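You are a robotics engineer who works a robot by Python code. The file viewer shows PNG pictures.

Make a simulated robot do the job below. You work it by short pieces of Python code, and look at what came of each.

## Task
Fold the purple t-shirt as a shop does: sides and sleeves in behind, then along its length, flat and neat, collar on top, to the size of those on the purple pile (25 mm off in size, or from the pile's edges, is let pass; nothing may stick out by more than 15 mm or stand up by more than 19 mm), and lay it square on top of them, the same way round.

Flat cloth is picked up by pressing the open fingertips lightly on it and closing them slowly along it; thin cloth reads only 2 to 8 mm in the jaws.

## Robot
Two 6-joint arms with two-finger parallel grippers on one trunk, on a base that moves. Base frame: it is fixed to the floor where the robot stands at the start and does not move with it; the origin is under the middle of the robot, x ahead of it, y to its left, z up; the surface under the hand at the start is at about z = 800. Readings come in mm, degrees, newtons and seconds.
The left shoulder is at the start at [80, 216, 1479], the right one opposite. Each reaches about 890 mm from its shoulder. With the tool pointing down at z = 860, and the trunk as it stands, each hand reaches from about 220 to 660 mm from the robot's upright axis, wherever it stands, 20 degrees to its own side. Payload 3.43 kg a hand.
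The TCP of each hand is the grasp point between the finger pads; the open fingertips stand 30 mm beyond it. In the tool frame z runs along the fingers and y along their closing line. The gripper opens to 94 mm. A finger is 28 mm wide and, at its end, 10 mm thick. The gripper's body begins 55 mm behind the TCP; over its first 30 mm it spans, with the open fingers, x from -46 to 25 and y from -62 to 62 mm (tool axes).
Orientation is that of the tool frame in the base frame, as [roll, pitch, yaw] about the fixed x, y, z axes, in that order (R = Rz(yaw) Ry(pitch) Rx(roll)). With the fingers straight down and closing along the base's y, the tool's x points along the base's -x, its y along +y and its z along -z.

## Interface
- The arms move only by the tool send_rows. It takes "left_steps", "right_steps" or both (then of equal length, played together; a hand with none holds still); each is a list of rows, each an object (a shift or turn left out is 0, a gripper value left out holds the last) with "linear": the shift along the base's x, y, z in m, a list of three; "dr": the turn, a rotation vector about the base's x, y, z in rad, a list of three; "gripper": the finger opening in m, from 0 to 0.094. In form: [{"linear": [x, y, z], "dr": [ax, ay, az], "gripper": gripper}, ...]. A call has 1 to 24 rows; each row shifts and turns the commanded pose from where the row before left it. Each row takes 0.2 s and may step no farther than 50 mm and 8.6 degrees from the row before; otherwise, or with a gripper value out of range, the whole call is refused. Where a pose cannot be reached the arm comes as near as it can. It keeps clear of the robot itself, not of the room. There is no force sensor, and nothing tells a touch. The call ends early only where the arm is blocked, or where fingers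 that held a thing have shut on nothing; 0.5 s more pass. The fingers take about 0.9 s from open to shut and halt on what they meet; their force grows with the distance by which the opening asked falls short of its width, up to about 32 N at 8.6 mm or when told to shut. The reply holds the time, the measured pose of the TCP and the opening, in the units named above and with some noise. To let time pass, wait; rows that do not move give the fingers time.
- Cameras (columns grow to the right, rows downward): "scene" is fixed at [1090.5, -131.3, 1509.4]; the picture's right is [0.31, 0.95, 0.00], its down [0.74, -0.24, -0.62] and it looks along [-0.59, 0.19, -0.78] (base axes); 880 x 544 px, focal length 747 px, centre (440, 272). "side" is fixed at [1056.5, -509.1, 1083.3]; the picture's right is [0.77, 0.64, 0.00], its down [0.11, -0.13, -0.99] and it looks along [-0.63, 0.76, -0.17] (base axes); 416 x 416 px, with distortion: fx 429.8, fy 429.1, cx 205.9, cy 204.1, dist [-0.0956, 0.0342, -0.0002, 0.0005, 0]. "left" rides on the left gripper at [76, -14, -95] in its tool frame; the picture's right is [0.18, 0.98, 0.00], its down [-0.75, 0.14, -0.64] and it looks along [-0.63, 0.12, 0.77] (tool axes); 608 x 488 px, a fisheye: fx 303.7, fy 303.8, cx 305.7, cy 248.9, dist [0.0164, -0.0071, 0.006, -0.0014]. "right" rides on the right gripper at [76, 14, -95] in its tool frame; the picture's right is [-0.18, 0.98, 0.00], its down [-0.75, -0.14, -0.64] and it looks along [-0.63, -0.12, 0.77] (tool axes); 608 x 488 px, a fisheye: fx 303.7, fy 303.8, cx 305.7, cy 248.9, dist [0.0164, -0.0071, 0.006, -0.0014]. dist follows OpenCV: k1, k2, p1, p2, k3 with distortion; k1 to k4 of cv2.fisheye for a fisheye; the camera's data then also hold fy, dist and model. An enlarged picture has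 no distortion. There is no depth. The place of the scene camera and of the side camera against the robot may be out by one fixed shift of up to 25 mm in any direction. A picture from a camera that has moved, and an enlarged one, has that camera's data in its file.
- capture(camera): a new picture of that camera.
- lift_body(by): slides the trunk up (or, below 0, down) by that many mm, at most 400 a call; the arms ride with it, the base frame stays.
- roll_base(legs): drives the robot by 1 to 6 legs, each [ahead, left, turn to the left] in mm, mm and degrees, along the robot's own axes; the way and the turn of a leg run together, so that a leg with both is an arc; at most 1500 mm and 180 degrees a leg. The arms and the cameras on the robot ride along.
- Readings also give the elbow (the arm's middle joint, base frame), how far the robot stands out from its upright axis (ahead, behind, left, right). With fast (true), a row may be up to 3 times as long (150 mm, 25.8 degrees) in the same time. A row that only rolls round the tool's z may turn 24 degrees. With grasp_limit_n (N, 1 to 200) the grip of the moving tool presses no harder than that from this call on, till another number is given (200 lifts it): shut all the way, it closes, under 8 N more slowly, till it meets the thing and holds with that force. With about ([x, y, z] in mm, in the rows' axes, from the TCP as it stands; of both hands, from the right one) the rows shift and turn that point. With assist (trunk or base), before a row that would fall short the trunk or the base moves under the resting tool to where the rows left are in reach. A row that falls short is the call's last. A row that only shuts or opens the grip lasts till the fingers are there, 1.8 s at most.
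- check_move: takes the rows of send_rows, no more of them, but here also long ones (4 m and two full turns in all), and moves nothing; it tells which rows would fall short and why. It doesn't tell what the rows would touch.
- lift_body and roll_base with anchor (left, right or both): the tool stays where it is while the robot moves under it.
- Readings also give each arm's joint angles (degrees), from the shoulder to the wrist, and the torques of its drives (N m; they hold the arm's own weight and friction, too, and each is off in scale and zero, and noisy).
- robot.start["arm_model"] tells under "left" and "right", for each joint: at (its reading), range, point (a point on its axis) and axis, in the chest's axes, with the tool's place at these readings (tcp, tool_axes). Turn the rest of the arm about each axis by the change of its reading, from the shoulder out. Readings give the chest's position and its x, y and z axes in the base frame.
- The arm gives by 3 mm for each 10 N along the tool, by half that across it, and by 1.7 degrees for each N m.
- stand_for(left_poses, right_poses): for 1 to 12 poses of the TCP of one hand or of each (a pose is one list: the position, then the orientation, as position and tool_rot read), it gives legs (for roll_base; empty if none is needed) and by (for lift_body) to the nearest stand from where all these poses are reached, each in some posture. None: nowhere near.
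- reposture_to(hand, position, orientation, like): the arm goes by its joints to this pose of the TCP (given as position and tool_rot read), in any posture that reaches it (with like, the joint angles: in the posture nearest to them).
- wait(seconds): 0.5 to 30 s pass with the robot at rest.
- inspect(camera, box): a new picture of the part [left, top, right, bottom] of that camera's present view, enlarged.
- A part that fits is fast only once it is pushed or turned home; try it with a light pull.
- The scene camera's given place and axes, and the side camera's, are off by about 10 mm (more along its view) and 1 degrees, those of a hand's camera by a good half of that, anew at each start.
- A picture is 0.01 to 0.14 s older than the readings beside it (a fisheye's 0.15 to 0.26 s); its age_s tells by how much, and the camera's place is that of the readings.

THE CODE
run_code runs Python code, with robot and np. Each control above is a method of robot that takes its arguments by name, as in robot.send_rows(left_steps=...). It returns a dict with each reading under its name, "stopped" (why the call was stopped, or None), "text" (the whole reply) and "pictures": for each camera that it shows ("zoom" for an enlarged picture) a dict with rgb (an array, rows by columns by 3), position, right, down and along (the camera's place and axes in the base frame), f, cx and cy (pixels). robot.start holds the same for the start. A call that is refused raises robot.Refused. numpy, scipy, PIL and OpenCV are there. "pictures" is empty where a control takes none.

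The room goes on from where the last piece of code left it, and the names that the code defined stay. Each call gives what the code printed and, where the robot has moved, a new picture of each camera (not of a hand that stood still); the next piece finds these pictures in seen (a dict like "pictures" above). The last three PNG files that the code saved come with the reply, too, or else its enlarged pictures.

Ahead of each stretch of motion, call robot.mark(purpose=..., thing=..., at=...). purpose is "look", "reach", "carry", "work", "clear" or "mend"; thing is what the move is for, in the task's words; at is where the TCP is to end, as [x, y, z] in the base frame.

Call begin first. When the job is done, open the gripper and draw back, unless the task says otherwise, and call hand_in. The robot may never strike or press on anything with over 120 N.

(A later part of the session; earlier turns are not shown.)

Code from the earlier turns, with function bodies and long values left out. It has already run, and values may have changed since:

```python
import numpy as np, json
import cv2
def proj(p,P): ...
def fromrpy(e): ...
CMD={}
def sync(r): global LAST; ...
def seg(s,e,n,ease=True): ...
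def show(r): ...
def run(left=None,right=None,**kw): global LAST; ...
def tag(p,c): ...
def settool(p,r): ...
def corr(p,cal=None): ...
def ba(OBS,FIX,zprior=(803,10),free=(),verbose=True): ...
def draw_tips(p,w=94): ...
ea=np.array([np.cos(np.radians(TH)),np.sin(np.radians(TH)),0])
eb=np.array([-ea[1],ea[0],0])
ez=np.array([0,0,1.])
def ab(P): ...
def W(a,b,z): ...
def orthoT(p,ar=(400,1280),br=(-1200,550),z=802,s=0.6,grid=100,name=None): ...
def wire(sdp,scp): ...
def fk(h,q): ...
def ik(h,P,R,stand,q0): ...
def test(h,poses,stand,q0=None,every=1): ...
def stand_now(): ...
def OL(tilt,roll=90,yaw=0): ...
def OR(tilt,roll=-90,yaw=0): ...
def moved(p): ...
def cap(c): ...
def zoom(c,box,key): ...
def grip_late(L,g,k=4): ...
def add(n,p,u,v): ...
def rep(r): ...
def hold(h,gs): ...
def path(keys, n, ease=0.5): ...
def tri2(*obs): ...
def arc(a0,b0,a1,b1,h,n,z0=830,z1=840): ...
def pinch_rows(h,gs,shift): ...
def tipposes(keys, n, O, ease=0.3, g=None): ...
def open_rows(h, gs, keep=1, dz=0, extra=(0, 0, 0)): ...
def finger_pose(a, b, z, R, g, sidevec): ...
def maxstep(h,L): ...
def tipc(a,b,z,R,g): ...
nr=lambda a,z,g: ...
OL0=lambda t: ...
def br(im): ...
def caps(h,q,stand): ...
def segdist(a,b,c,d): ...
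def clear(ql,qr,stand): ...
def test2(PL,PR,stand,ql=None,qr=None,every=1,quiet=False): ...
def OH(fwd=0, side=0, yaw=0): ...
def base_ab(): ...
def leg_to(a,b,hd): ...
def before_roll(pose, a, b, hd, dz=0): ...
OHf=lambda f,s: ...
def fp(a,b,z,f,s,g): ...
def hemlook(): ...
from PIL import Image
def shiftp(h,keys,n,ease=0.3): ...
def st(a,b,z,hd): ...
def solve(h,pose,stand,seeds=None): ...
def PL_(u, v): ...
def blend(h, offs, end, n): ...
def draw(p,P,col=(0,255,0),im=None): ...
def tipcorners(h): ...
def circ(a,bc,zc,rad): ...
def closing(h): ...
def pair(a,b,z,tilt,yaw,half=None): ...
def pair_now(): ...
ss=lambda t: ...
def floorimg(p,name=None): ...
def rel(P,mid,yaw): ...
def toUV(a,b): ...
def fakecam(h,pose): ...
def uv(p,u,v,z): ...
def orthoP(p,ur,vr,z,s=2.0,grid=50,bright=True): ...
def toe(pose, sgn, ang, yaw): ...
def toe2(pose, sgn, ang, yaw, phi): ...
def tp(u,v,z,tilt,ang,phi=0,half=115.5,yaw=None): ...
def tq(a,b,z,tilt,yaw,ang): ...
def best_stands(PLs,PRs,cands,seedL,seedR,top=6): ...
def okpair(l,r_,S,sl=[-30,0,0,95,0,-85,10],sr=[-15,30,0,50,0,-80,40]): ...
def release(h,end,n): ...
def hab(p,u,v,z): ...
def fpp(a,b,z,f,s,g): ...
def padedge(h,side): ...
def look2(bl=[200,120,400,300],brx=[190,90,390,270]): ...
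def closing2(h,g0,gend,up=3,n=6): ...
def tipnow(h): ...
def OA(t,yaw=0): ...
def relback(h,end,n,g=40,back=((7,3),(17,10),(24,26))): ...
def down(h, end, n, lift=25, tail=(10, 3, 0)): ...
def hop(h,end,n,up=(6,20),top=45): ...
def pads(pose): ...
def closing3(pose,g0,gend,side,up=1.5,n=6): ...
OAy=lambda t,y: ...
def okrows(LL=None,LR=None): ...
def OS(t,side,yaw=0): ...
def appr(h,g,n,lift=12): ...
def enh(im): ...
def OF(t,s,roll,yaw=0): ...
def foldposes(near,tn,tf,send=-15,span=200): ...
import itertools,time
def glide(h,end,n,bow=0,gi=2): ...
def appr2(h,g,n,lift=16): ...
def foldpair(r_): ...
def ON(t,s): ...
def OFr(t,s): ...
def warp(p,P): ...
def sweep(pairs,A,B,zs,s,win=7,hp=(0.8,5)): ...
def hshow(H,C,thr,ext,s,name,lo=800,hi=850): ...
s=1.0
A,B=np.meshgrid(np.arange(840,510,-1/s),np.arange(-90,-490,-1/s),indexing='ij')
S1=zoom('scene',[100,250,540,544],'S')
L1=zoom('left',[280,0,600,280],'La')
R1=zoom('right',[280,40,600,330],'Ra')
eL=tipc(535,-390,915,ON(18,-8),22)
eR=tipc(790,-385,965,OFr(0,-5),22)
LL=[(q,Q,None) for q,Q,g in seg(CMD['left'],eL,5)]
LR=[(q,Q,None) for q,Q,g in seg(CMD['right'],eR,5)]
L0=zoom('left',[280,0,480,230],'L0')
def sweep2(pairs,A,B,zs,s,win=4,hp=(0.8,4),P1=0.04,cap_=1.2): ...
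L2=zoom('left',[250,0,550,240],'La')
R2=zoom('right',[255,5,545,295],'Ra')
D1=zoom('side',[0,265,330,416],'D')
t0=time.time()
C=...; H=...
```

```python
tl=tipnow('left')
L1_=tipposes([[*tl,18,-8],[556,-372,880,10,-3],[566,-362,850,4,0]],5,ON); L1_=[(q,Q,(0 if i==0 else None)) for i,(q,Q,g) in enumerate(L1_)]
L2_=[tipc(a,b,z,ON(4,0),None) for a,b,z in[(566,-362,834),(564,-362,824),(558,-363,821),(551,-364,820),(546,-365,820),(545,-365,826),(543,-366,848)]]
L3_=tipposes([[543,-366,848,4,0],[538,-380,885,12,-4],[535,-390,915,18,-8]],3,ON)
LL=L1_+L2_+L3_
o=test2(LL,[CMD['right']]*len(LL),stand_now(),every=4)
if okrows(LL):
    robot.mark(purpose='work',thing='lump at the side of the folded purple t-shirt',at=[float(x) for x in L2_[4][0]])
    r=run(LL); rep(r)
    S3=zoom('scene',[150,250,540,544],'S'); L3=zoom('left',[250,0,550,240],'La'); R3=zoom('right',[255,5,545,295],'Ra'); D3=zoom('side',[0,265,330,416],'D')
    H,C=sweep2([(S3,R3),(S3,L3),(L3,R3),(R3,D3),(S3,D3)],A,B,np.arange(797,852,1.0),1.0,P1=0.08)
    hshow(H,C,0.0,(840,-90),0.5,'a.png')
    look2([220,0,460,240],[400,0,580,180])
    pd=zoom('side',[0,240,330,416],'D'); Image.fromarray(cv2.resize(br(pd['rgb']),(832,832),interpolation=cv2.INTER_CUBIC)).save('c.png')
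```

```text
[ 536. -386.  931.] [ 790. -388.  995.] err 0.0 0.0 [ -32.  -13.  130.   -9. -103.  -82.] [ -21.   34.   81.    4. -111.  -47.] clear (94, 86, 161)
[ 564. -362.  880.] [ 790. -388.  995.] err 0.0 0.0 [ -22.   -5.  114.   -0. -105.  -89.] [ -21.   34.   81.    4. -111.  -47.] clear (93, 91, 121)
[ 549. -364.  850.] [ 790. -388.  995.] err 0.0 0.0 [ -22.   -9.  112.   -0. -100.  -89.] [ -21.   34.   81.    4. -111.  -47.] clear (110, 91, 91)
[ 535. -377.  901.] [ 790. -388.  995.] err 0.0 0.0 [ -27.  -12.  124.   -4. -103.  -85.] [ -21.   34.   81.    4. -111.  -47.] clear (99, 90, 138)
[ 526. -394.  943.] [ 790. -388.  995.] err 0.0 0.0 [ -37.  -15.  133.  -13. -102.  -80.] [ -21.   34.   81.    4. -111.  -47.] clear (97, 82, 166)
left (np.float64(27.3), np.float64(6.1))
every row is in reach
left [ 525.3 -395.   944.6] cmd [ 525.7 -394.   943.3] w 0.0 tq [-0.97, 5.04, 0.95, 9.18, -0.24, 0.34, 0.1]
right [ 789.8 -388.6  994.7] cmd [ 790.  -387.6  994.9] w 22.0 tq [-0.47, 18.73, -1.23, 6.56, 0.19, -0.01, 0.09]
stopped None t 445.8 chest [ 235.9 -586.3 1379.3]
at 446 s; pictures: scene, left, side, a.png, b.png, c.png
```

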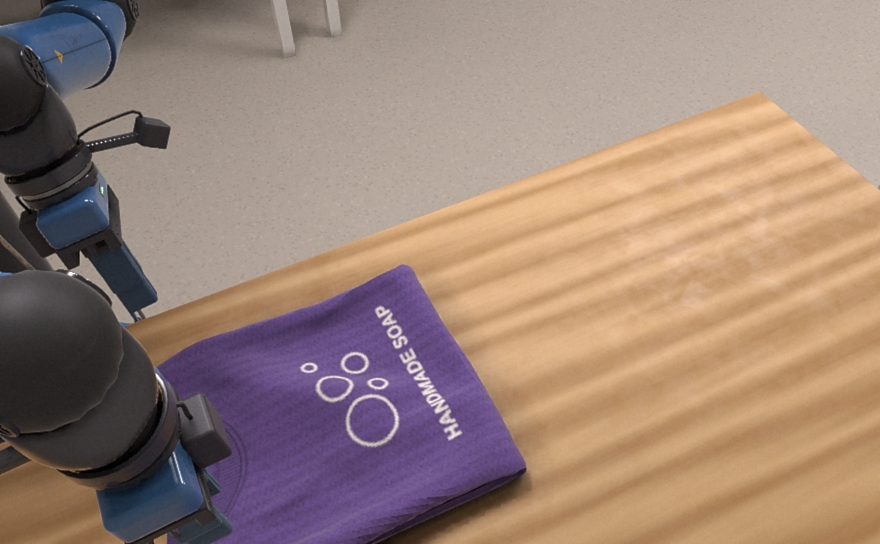

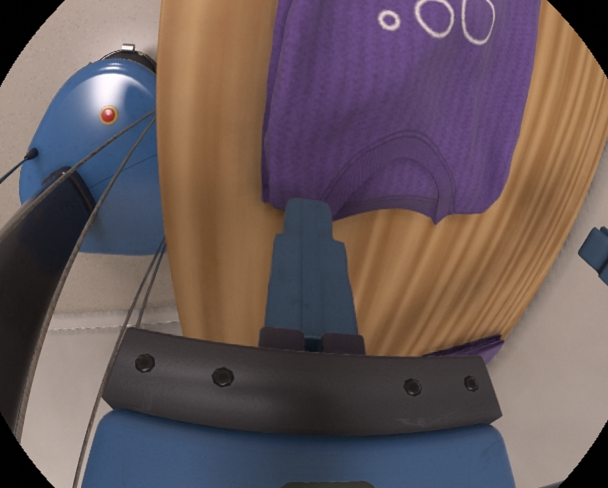

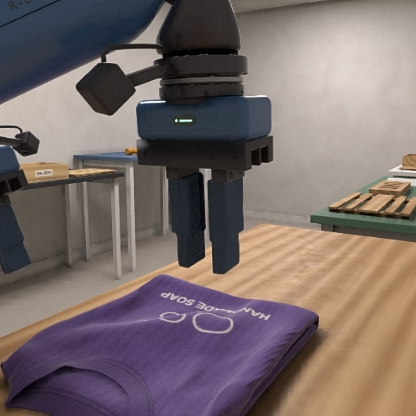

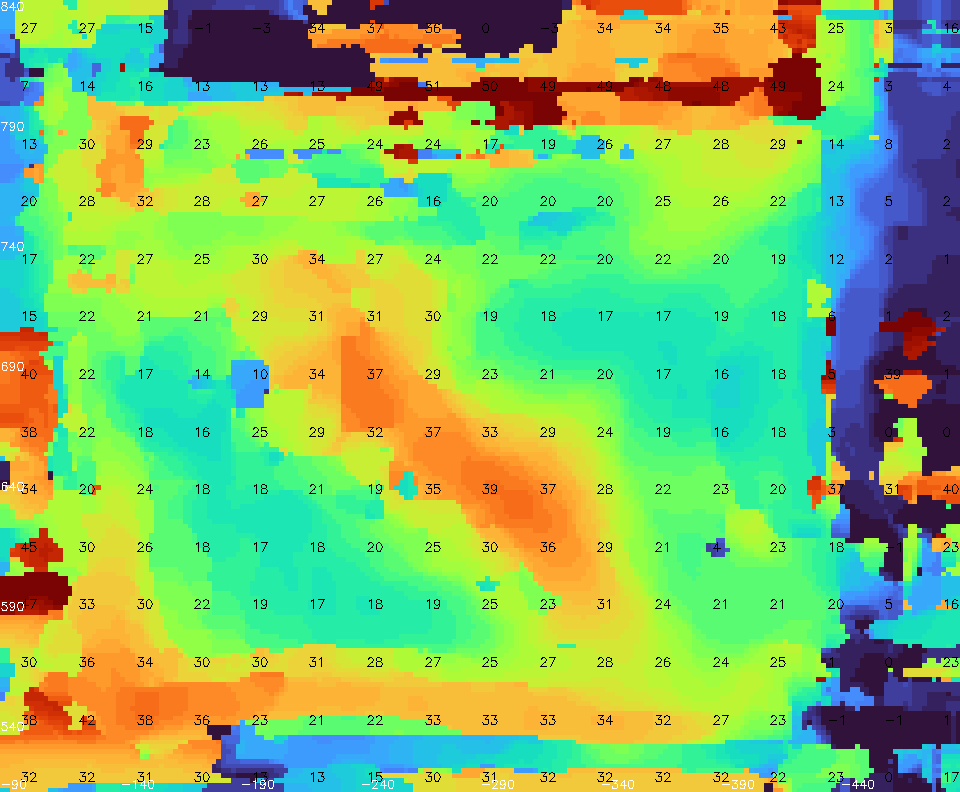

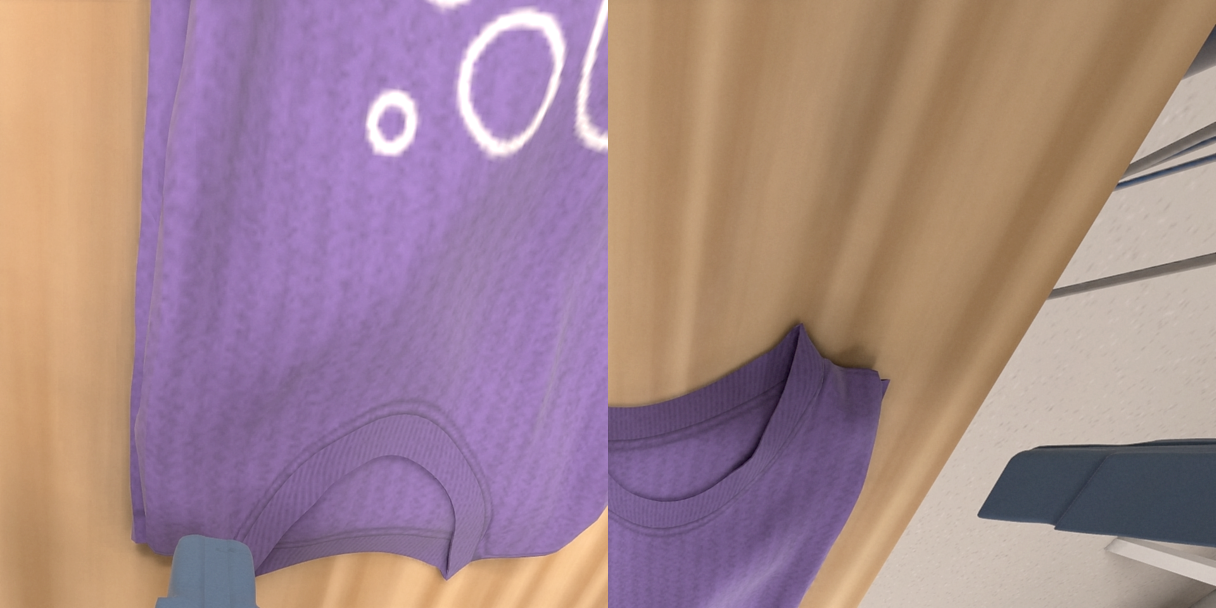

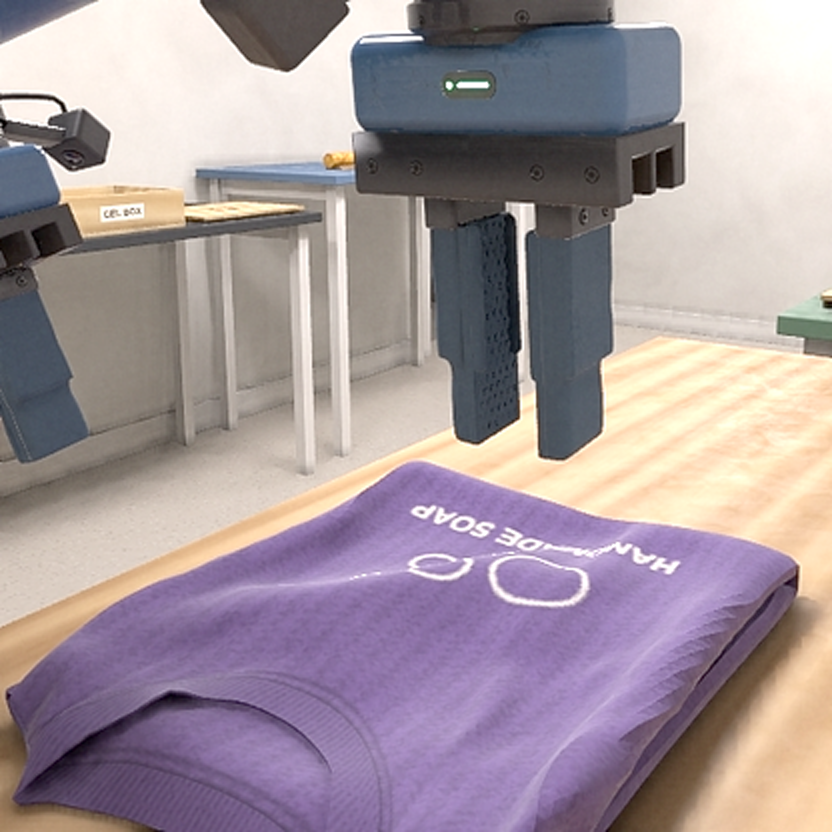

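```python
ST=(240,-292,0); CR=np.array([674.,-300.]); pL0=np.array([768.,-168.]); pR0=np.array([768.,-384.])
def rot2(p,c,d): t=np.radians(d); M=np.array([[np.cos(t),-np.sin(t)],[np.sin(t),np.cos(t)]]); return c+M@(p-c)
def presspair(d,z,rl=90-25,rr=-90):
    return tipc(*rot2(pL0,CR,d),z,OF(0,0,rl,d),None),tipc(*rot2(pR0,CR,d),z,OF(0,0,rr,d),None)
P=[presspair(0,900)]+[presspair(d,809) for d in(0,-20,-40,-60)]
o=test2([p[0] for p in P],[p[1] for p in P],st(240,-292,1379,0))
hL,hR=presspair(0,895); hL=(hL[0],hL[1],0); hR=(hR[0],hR[1],0)
eL=before_roll(hL,*ST); eR=before_roll(hR,*ST); print(ab(eL[0]),ab(eR[0]),leg_to(*ST))
LL=glide('left',eL,10,15,1); LR=glide('right',eR,10,0,1)
LL=[(q,Q,None) for q,Q,g in LL]
o=test2(LL,LR,stand_now(),every=3); okrows(LL,LR)
```

```text
[ 768. -168.  930.] [ 768. -384.  930.] err 0.0 0.0 [ -12.   18.   94.   -0. -113.  -53.] [ -15.   20.   92.    0. -112.  -75.] clear (108, 150, 174)
[ 768. -168.  839.] [ 768. -384.  839.] err 0.0 0.0 [-12.  16.  81.   0. -97. -53.] [-15.  18.  79.   0. -96. -75.] clear (108, 143, 83)
[ 807. -208.  839.] [ 734. -411.  839.] err 0.0 0.0 [-15.  25.  68.   0. -93. -70.] [-13.  11.  88.   0. -99. -57.] clear (107, 127, 83)
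[ 831. -259.  839.] [ 692. -425.  839.] err 0.0 0.0 [-20.  33.  55.   0. -88. -85.] [ -13.    4.   97.    0. -101.  -37.] clear (95, 108, 83)
[ 835. -315.  839.] [ 648. -423.  839.] err 0.0 0.0 [ -25.   39.   43.    0.  -82. -100.] [ -14.   -3.  104.    0. -102.  -16.] clear (72, 94, 83)
[ 685.16959843 -285.18359609  925.        ] [ 761.34380859 -487.30605824  925.        ] [58.4, 291.3, -20.65]
[ 536. -387.  947.] [ 788. -394.  990.] err 0.0 0.0 [ -34.  -13.  132.  -11. -105.  -78.] [ -20.   33.   82.    4. -112.  -49.] clear (94, 84, 164)
[ 586. -353.  951.] [ 779. -425.  969.] err 0.0 0.0 [ -24.   -2.  123.   -8. -112.  -73.] [ -19.   28.   86.    3. -112.  -58.] clear (73, 91, 162)
[ 644. -313.  942.] [ 769. -462.  943.] err 0.0 0.0 [ -16.   10.  108.   -4. -113.  -64.] [ -17.   23.   90.    1. -112.  -67.] clear (89, 118, 174)
[ 685. -285.  925.] [ 761. -487.  925.] err 0.0 0.0 [ -12.   18.   94.   -0. -112.  -53.] [ -15.   19.   92.    0. -111.  -75.] clear (108, 149, 169)
left (np.float64(24.1), np.float64(5.4))
right (np.float64(15.5), np.float64(2.3))
every row is in reach
at 446 s; pictures: scene, side
```

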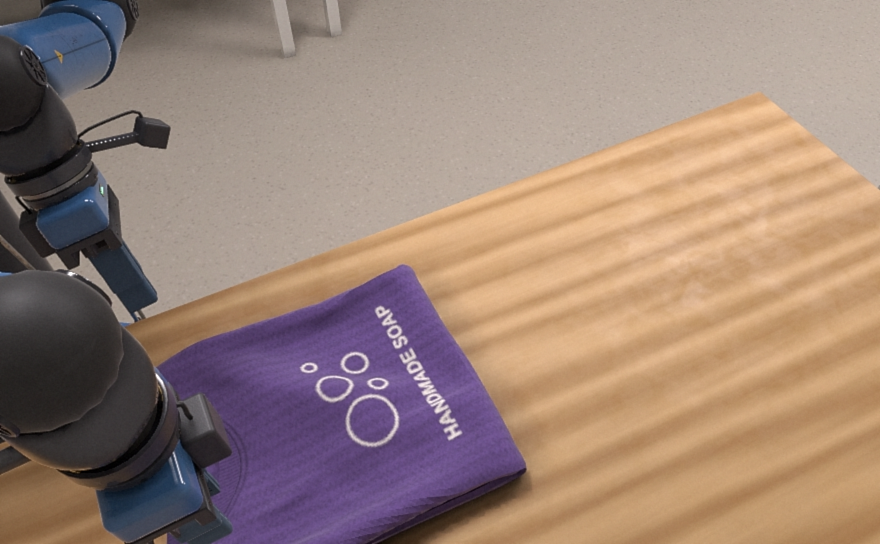

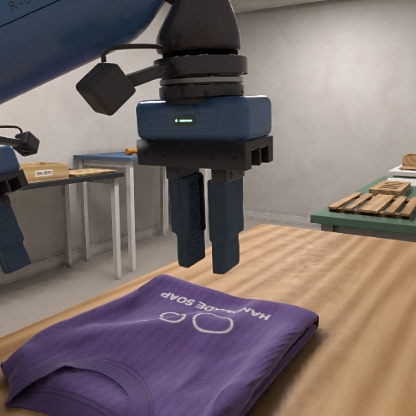

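```python
robot.mark(purpose='reach',thing='folded purple t-shirt',at=[float(x) for x in hL[0]])
r=run(LL,LR); rep(r)
if not r['stopped']:
    r=robot.roll_base(legs=[leg_to(*ST)]); sync(r); rep(r); print(base_ab())
    S4=cap('scene'); pl=cap('left'); pr=cap('right')
    A1=orthoT(pl,(500,850),(-490,-80),820,1.4,50); A2=orthoT(pr,(500,850),(-490,-80),820,1.4,50)
    Image.fromarray(br(np.hstack([A1,A2]))).save('a.png')
```

```text
left [ 684.9 -285.8  925.4] cmd [ 685.2 -285.2  925. ] w 0.0 tq [-2.14, 17.4, 0.71, 9.7, -0.13, 0.03, 0.13]
right [ 761.5 -488.9  924.9] cmd [ 761.3 -487.3  925. ] w 0.0 tq [-0.78, 15.38, -1.2, 6.14, 0.07, -0.13, 0.13]
stopped None t 448.3 chest [ 236.2 -586.1 1379.3]
left [ 763.6 -155.5  925.5] cmd [ 763.6 -155.5  925.5] w 0.0 tq [-2.19, 19.06, 0.72, 9.94, -0.05, -0.08, 0.15]
right [ 766.2 -372.   925.2] cmd [ 766.2 -372.   925.2] w 0.0 tq [-0.36, 15.05, -1.17, 6.23, 0.07, -0.07, 0.08]
stopped None t 450.9 chest [ 239.3 -283.1 1379.3]
(np.float64(237.44774585830444), np.float64(-283.91100363812967), 1.0500000000000007)
at 451 s; pictures: scene, right, left, side, a.png
```

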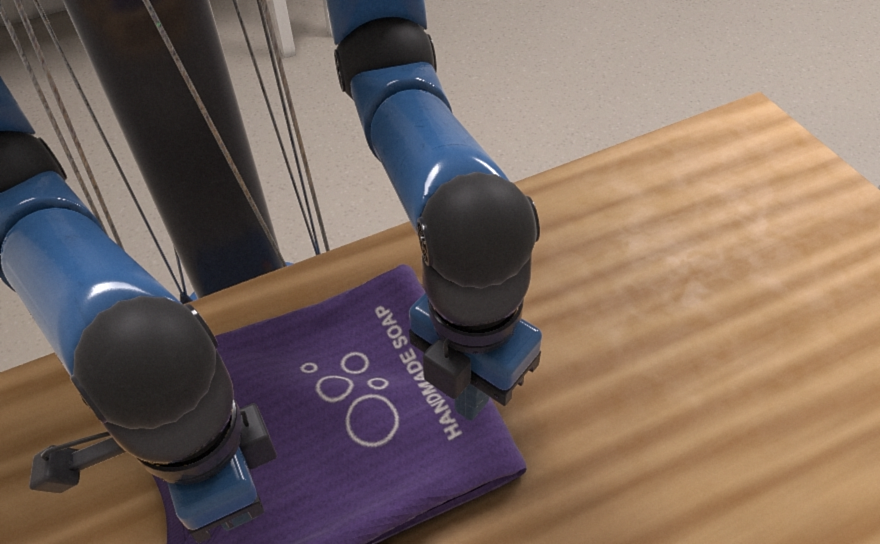

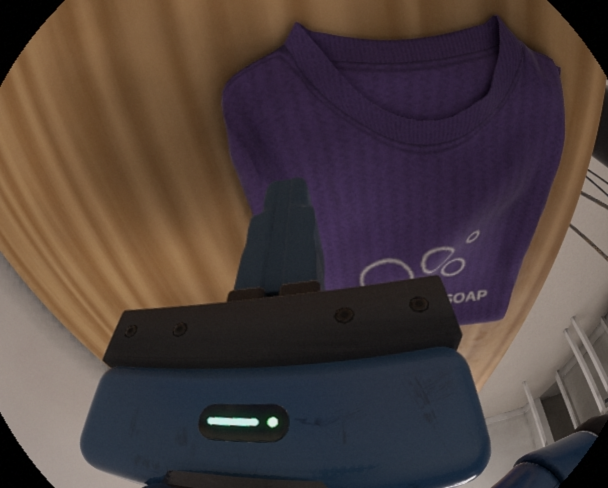

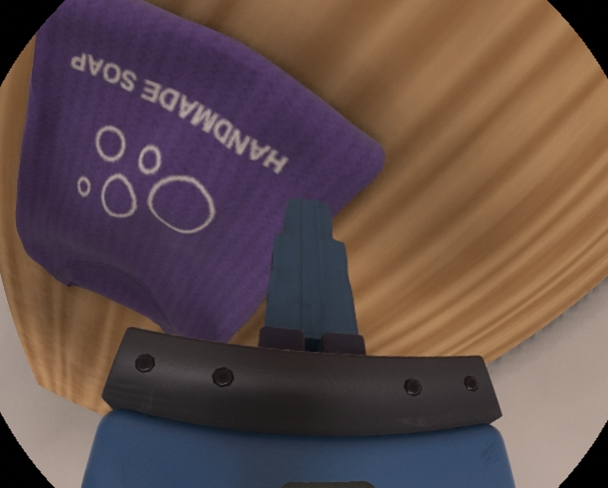

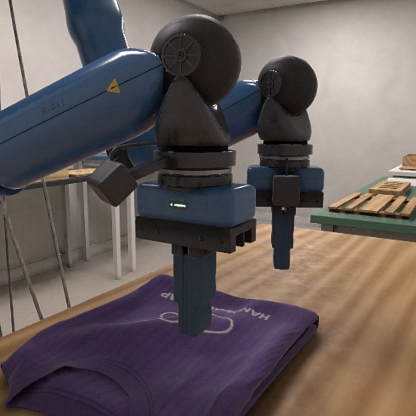

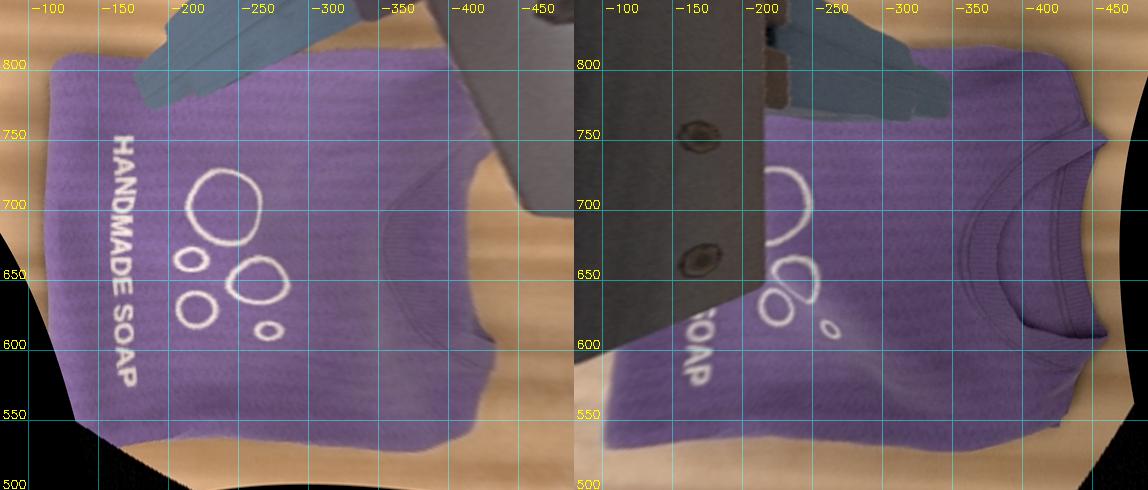

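```python
pL0=np.array([772.,-168.]); pR0=np.array([772.,-382.])
gL,gR=presspair(0,809.3)
def dn(h,g,n=4):
    s=seg(CMD[h],(g[0]+ez*22,g[1],None),n); return [(q,Q,None) for q,Q,gg in s]+[(g[0]+ez*d,g[1],None) for d in(9,3,0)]
LL=dn('left',gL); LR=dn('right',gR)
if okrows(LL,LR):
    r=run(LL,LR); rep(r)
    pd=zoom('side',[60,250,340,416],'D'); Image.fromarray(cv2.resize(br(pd['rgb']),(832,832),interpolation=cv2.INTER_CUBIC)).save('c.png')
```

```text
left (np.float64(19.6), np.float64(0.1))
right (np.float64(19.3), np.float64(0.1))
every row is in reach
left [ 772.1 -168.8  840.8] cmd [ 772.  -168.   839.3] w 0.0 tq [-1.54, 16.59, 0.72, 8.74, -0.13, -0.13, 0.18]
right [ 772.  -382.5  840.1] cmd [ 772.  -382.   839.3] w 0.0 tq [-0.65, 14.12, -1.22, 6.21, 0.12, -0.15, 0.09]
stopped None t 452.6 chest [ 238.6 -284.  1379.4]
at 453 s; pictures: scene, right, left, side, c.png
```

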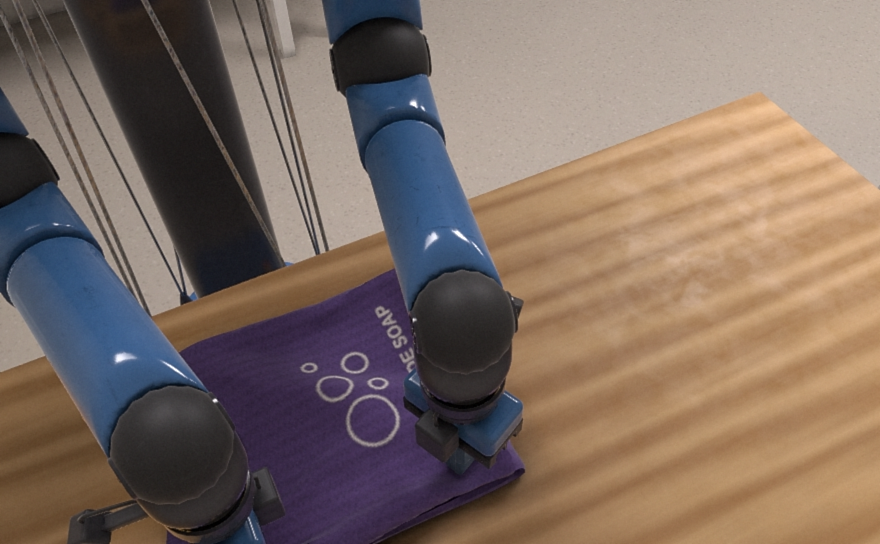

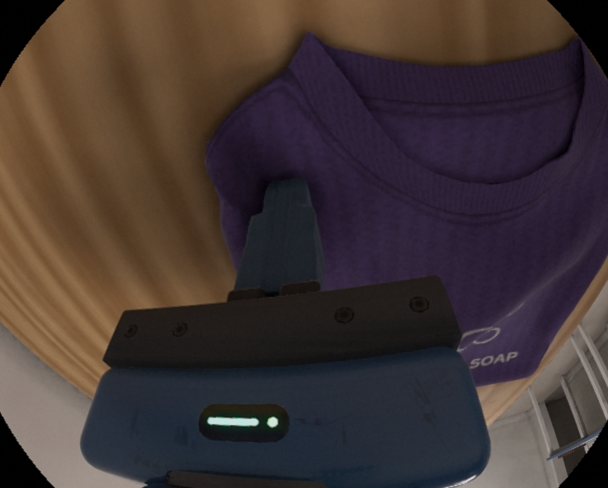

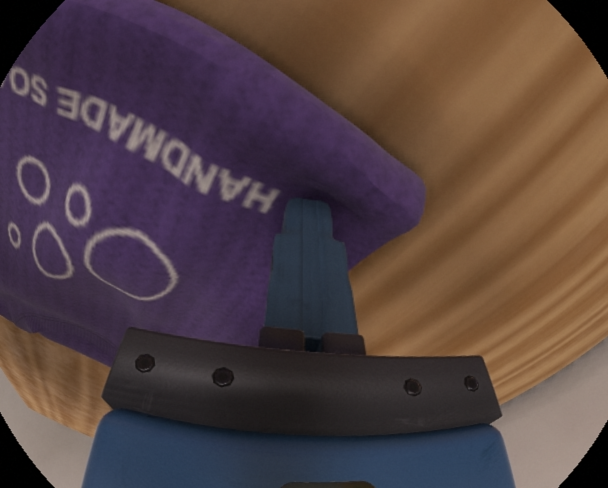

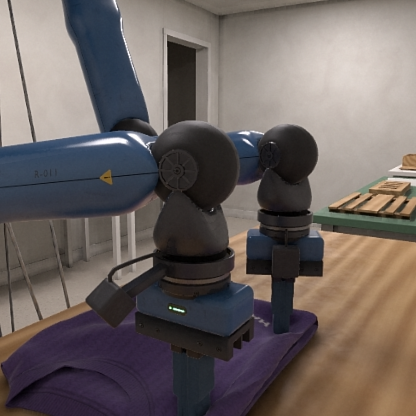

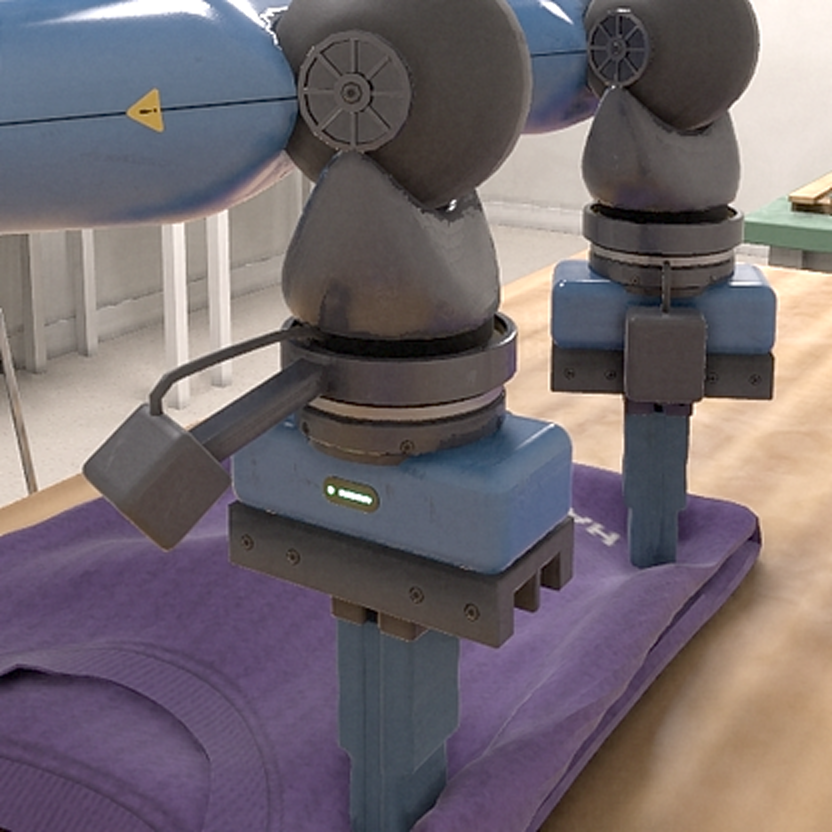

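```python
refL=cap('left'); refR=cap('right')
def pp(d,zl=809.0,zr=808.3):
    return tipc(*rot2(pL0,CR,d),zl,OF(0,0,65,d),None),tipc(*rot2(pR0,CR,d),zr,OF(0,0,-90,d),None)
P=[pp(d) for d in(0,-1.5,-5,-9.5,-14,-18.5,-22,-24)]; LL=[p[0] for p in P]; LR=[p[1] for p in P]
def cmpv(name='a.png'):
    l=cap('left'); r_=cap('right')
    def mix(a,b):
        ga=br(a['rgb']); gb=br(b['rgb']); e=cv2.Canny(cv2.GaussianBlur(ga[...,2],(0,0),1),15,35)|cv2.Canny(cv2.GaussianBlur(ga[...,1],(0,0),1),15,35); o=gb.copy(); o[e>0]=(0,255,0); return o[:360]
    Image.fromarray(np.hstack([mix(refL,l),mix(refR,r_)])).save(name)
if okrows(LL,LR):
    robot.mark(purpose='carry',thing='folded purple t-shirt',at=[float(x) for x in W(720,-985,839)])
    r=run(LL,LR); rep(r); cmpv()
```

```text
left (np.float64(12.9), np.float64(4.5))
right (np.float64(10.0), np.float64(4.5))
every row is in reach
left [ 816.2 -219.9  840.1] cmd [ 817.2 -219.3  839. ] w 0.0 tq [-1.36, 20.33, 0.98, 9.31, -0.01, 0.13, 0.08]
right [ 729.5 -415.2  839.2] cmd [ 730.2 -414.8  838.3] w 0.0 tq [-0.44, 10.94, -1.22, 5.26, 0.09, -0.41, 0.08]
stopped None t 454.7 chest [ 238.4 -283.8 1379.3]
at 455 s; pictures: scene, right, left, side, a.png
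```

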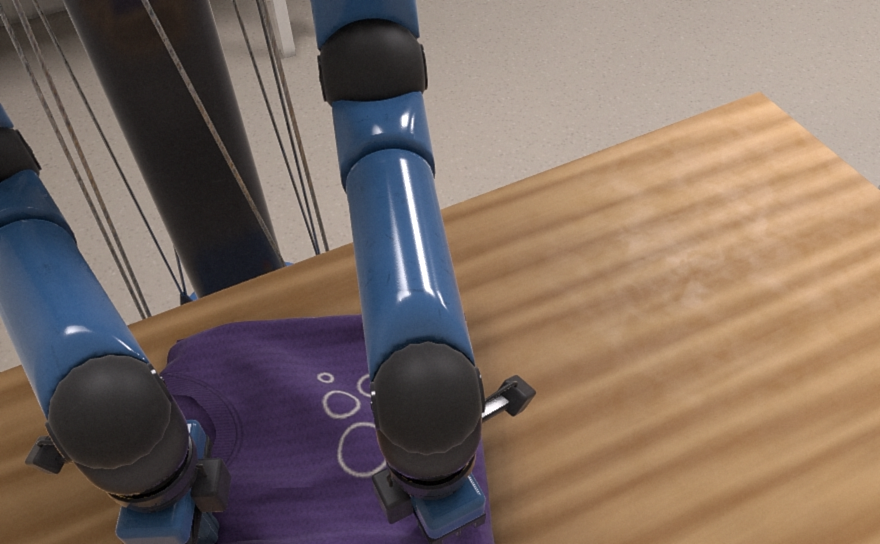

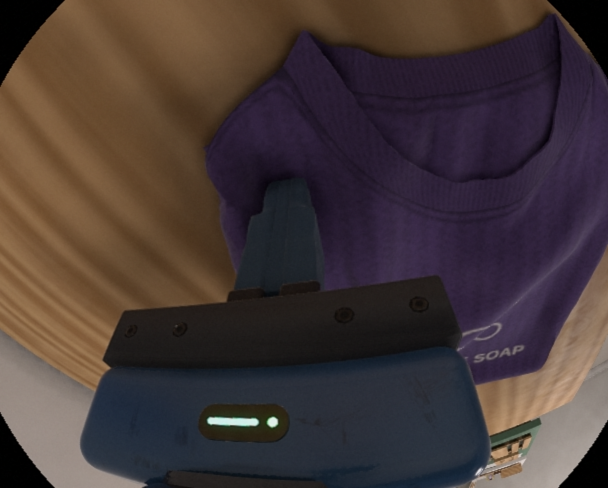

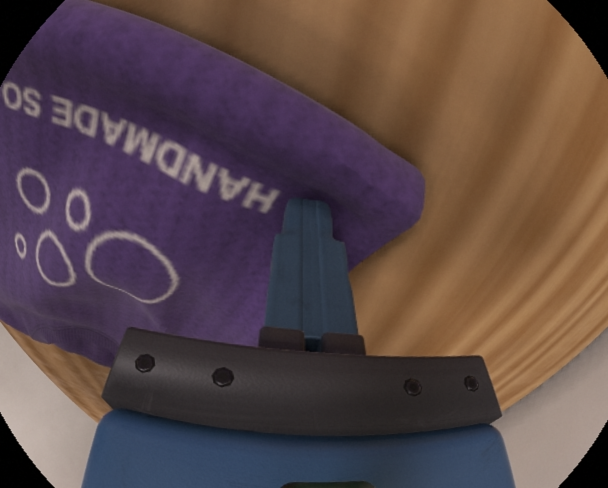

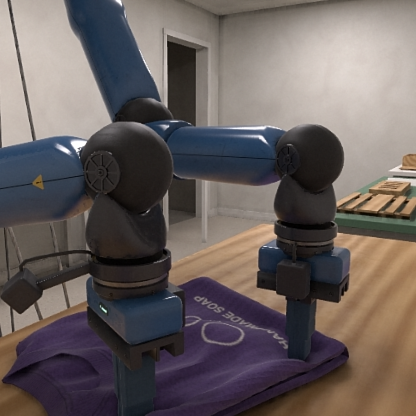

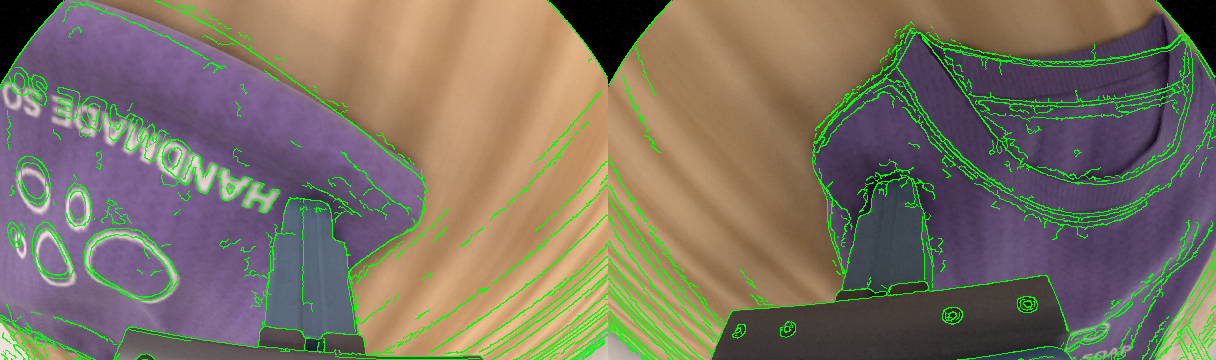

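```python
ps=cap('scene'); pl=cap('left'); pr=cap('right')
A0=orthoT(ps,(450,900),(-520,-60),822,1.1,50); A1=orthoT(pl,(450,900),(-520,-60),822,1.1,50); A2=orthoT(pr,(450,900),(-520,-60),822,1.1,50)
out=np.array([[815,-113],[538,-113],[543,-428],[607,-461],[750,-461],[810,-428],[815,-113]],float)
pts=np.array([rot2(p,CR,-24) for p in out]); px=np.c_[(-60-pts[:,1])*1.1,(900-pts[:,0])*1.1].astype(np.int32)
ims=[br(x).copy() for x in(A0,A1,A2)]
for x in ims: cv2.polylines(x,[px],False,(0,255,0),1)
Image.fromarray(np.hstack(ims)).save('a.png')
pd=zoom('side',[0,270,360,416],'D'); Image.fromarray(cv2.resize(br(pd['rgb']),(1040,1040),interpolation=cv2.INTER_CUBIC)[300:]).save('c.png')
```

```text
at 455 s; pictures: a.png, c.png
```

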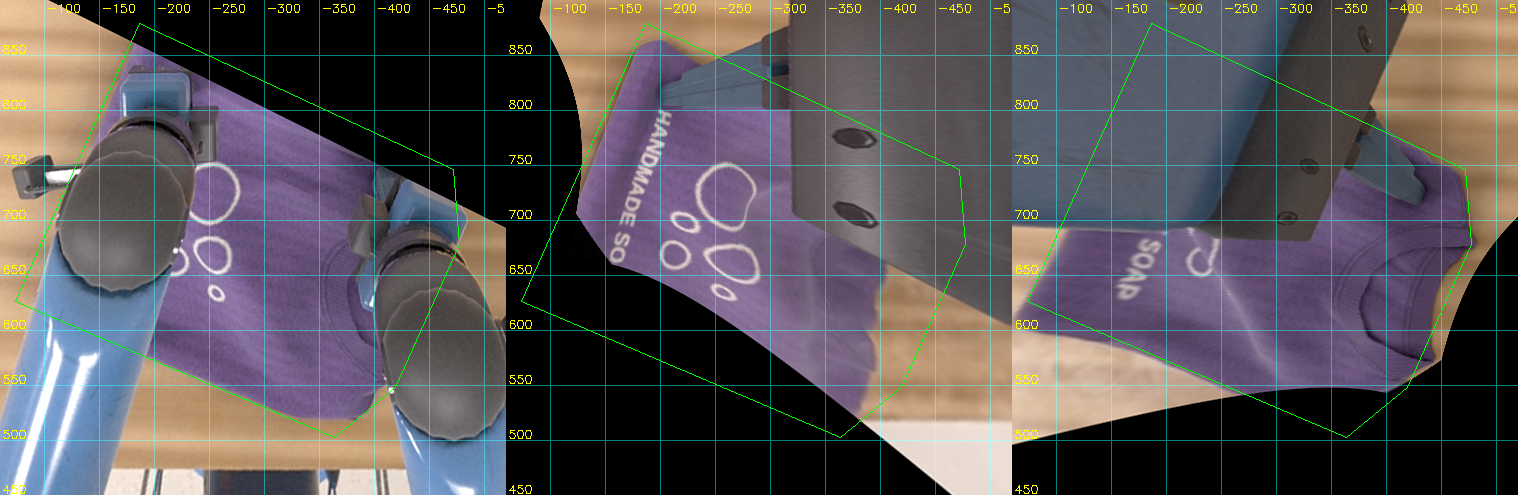

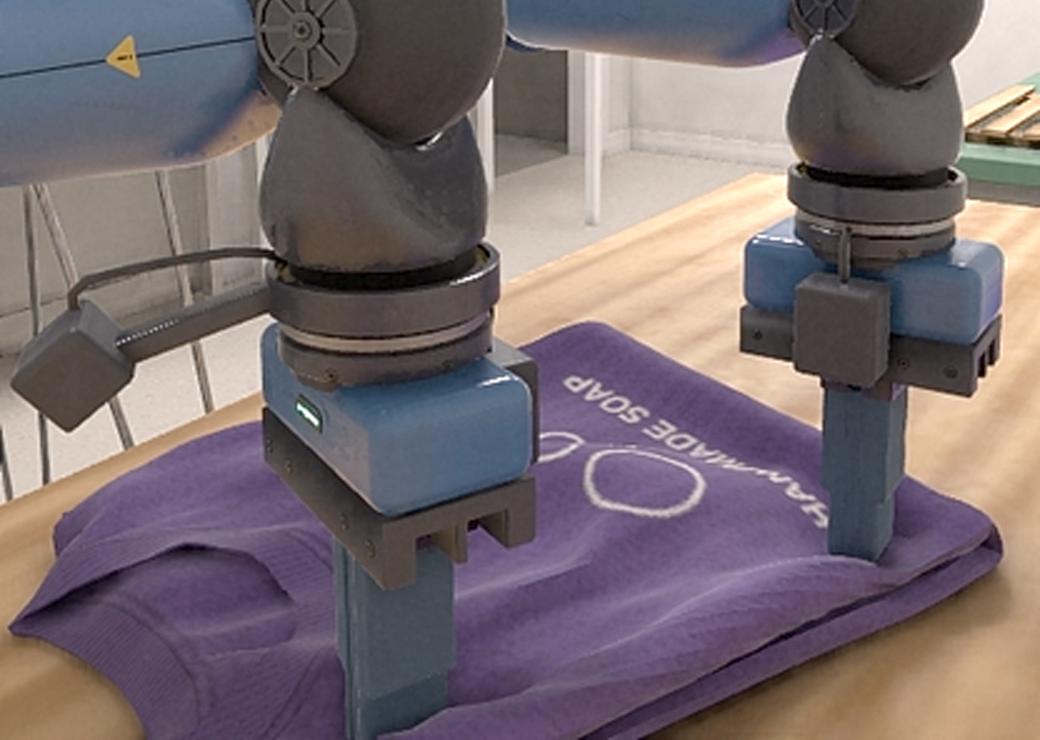

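```python
a0,b0,h0=base_ab()
r=robot.roll_base(legs=[[0,0,-35]]); sync(r); rep(r); print(base_ab()); cmpv()
```

```text
left [ 750.5 -559.5  840.2] cmd [ 750.5 -559.5  840.2] w 0.0 tq [-0.76, 19.06, 1.06, 8.87, -0.12, -0.02, 0.06]
right [ 568.2 -670.8  839.1] cmd [ 568.2 -670.8  839.1] w 0.0 tq [-0.25, 11.08, -1.32, 5.45, 0.01, -0.14, 0.1]
stopped None t 456.9 chest [ 239.1 -283.3 1379.3]
(np.float64(241.3338171480104), np.float64(-287.55221908510924), -33.95)
at 458 s; pictures: scene, right, left, side, a.png
```

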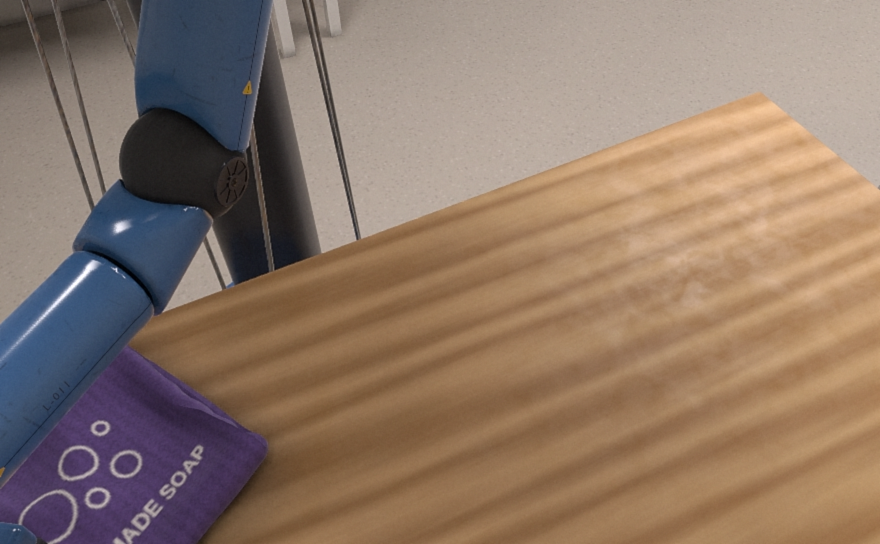

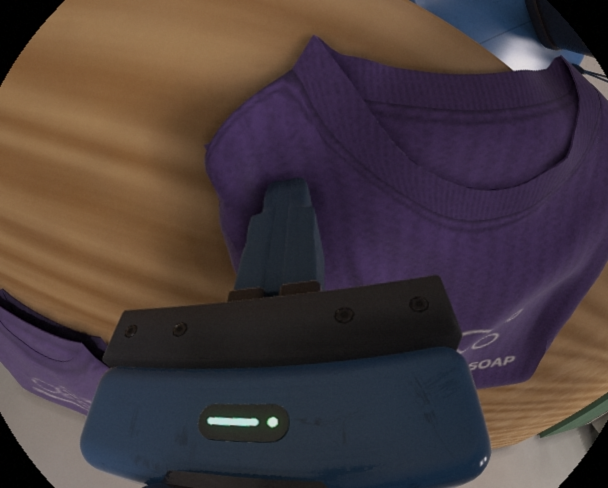

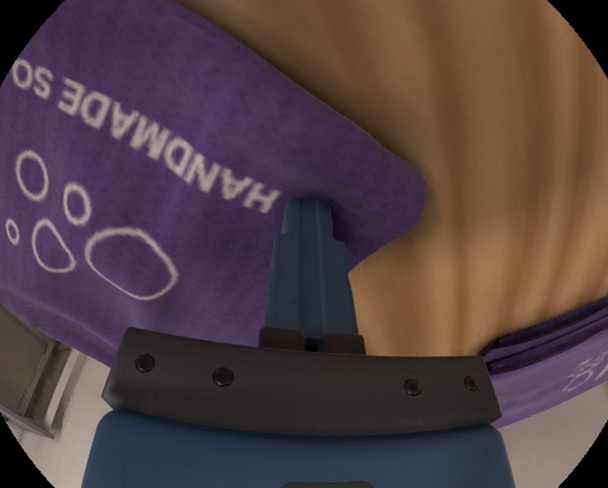

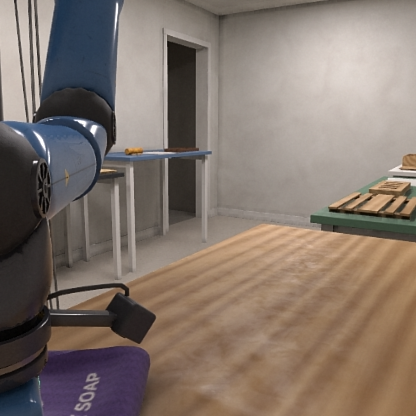

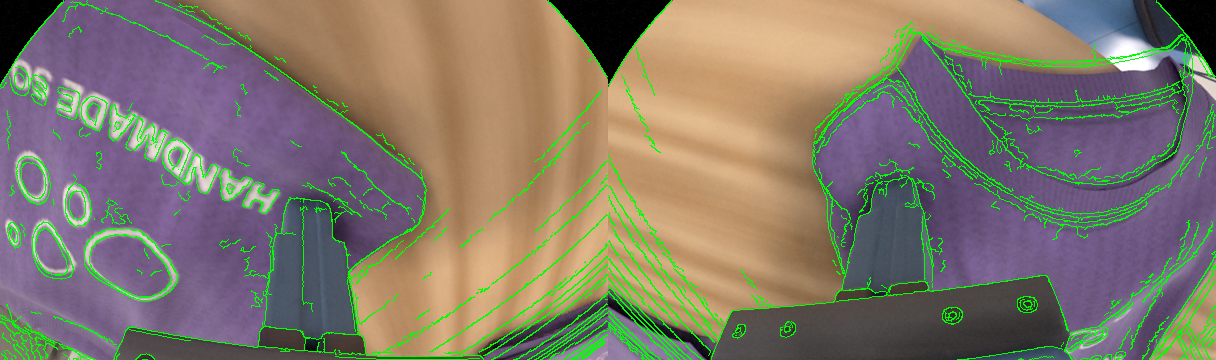

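```python
print(base_ab(), ab(CMD['left'][0]), ab(CMD['right'][0]), CMD['left'][2], CMD['right'][2])
l=cap('left'); r_=cap('right'); s=cap('scene'); sd=cap('side')
Image.fromarray(np.hstack([br(l['rgb']),br(r_['rgb'])])).save('a.png')
Image.fromarray(s['rgb']).save('b.png'); Image.fromarray(sd['rgb']).save('c.png')
```

```text
(np.float64(241.3338171480104), np.float64(-287.55221908510924), -33.95) [ 750.45381857 -559.51727962  840.2       ] [ 568.16336765 -670.79706891  839.1       ] 0 0
at 458 s; pictures: a.png, b.png, c.png
```

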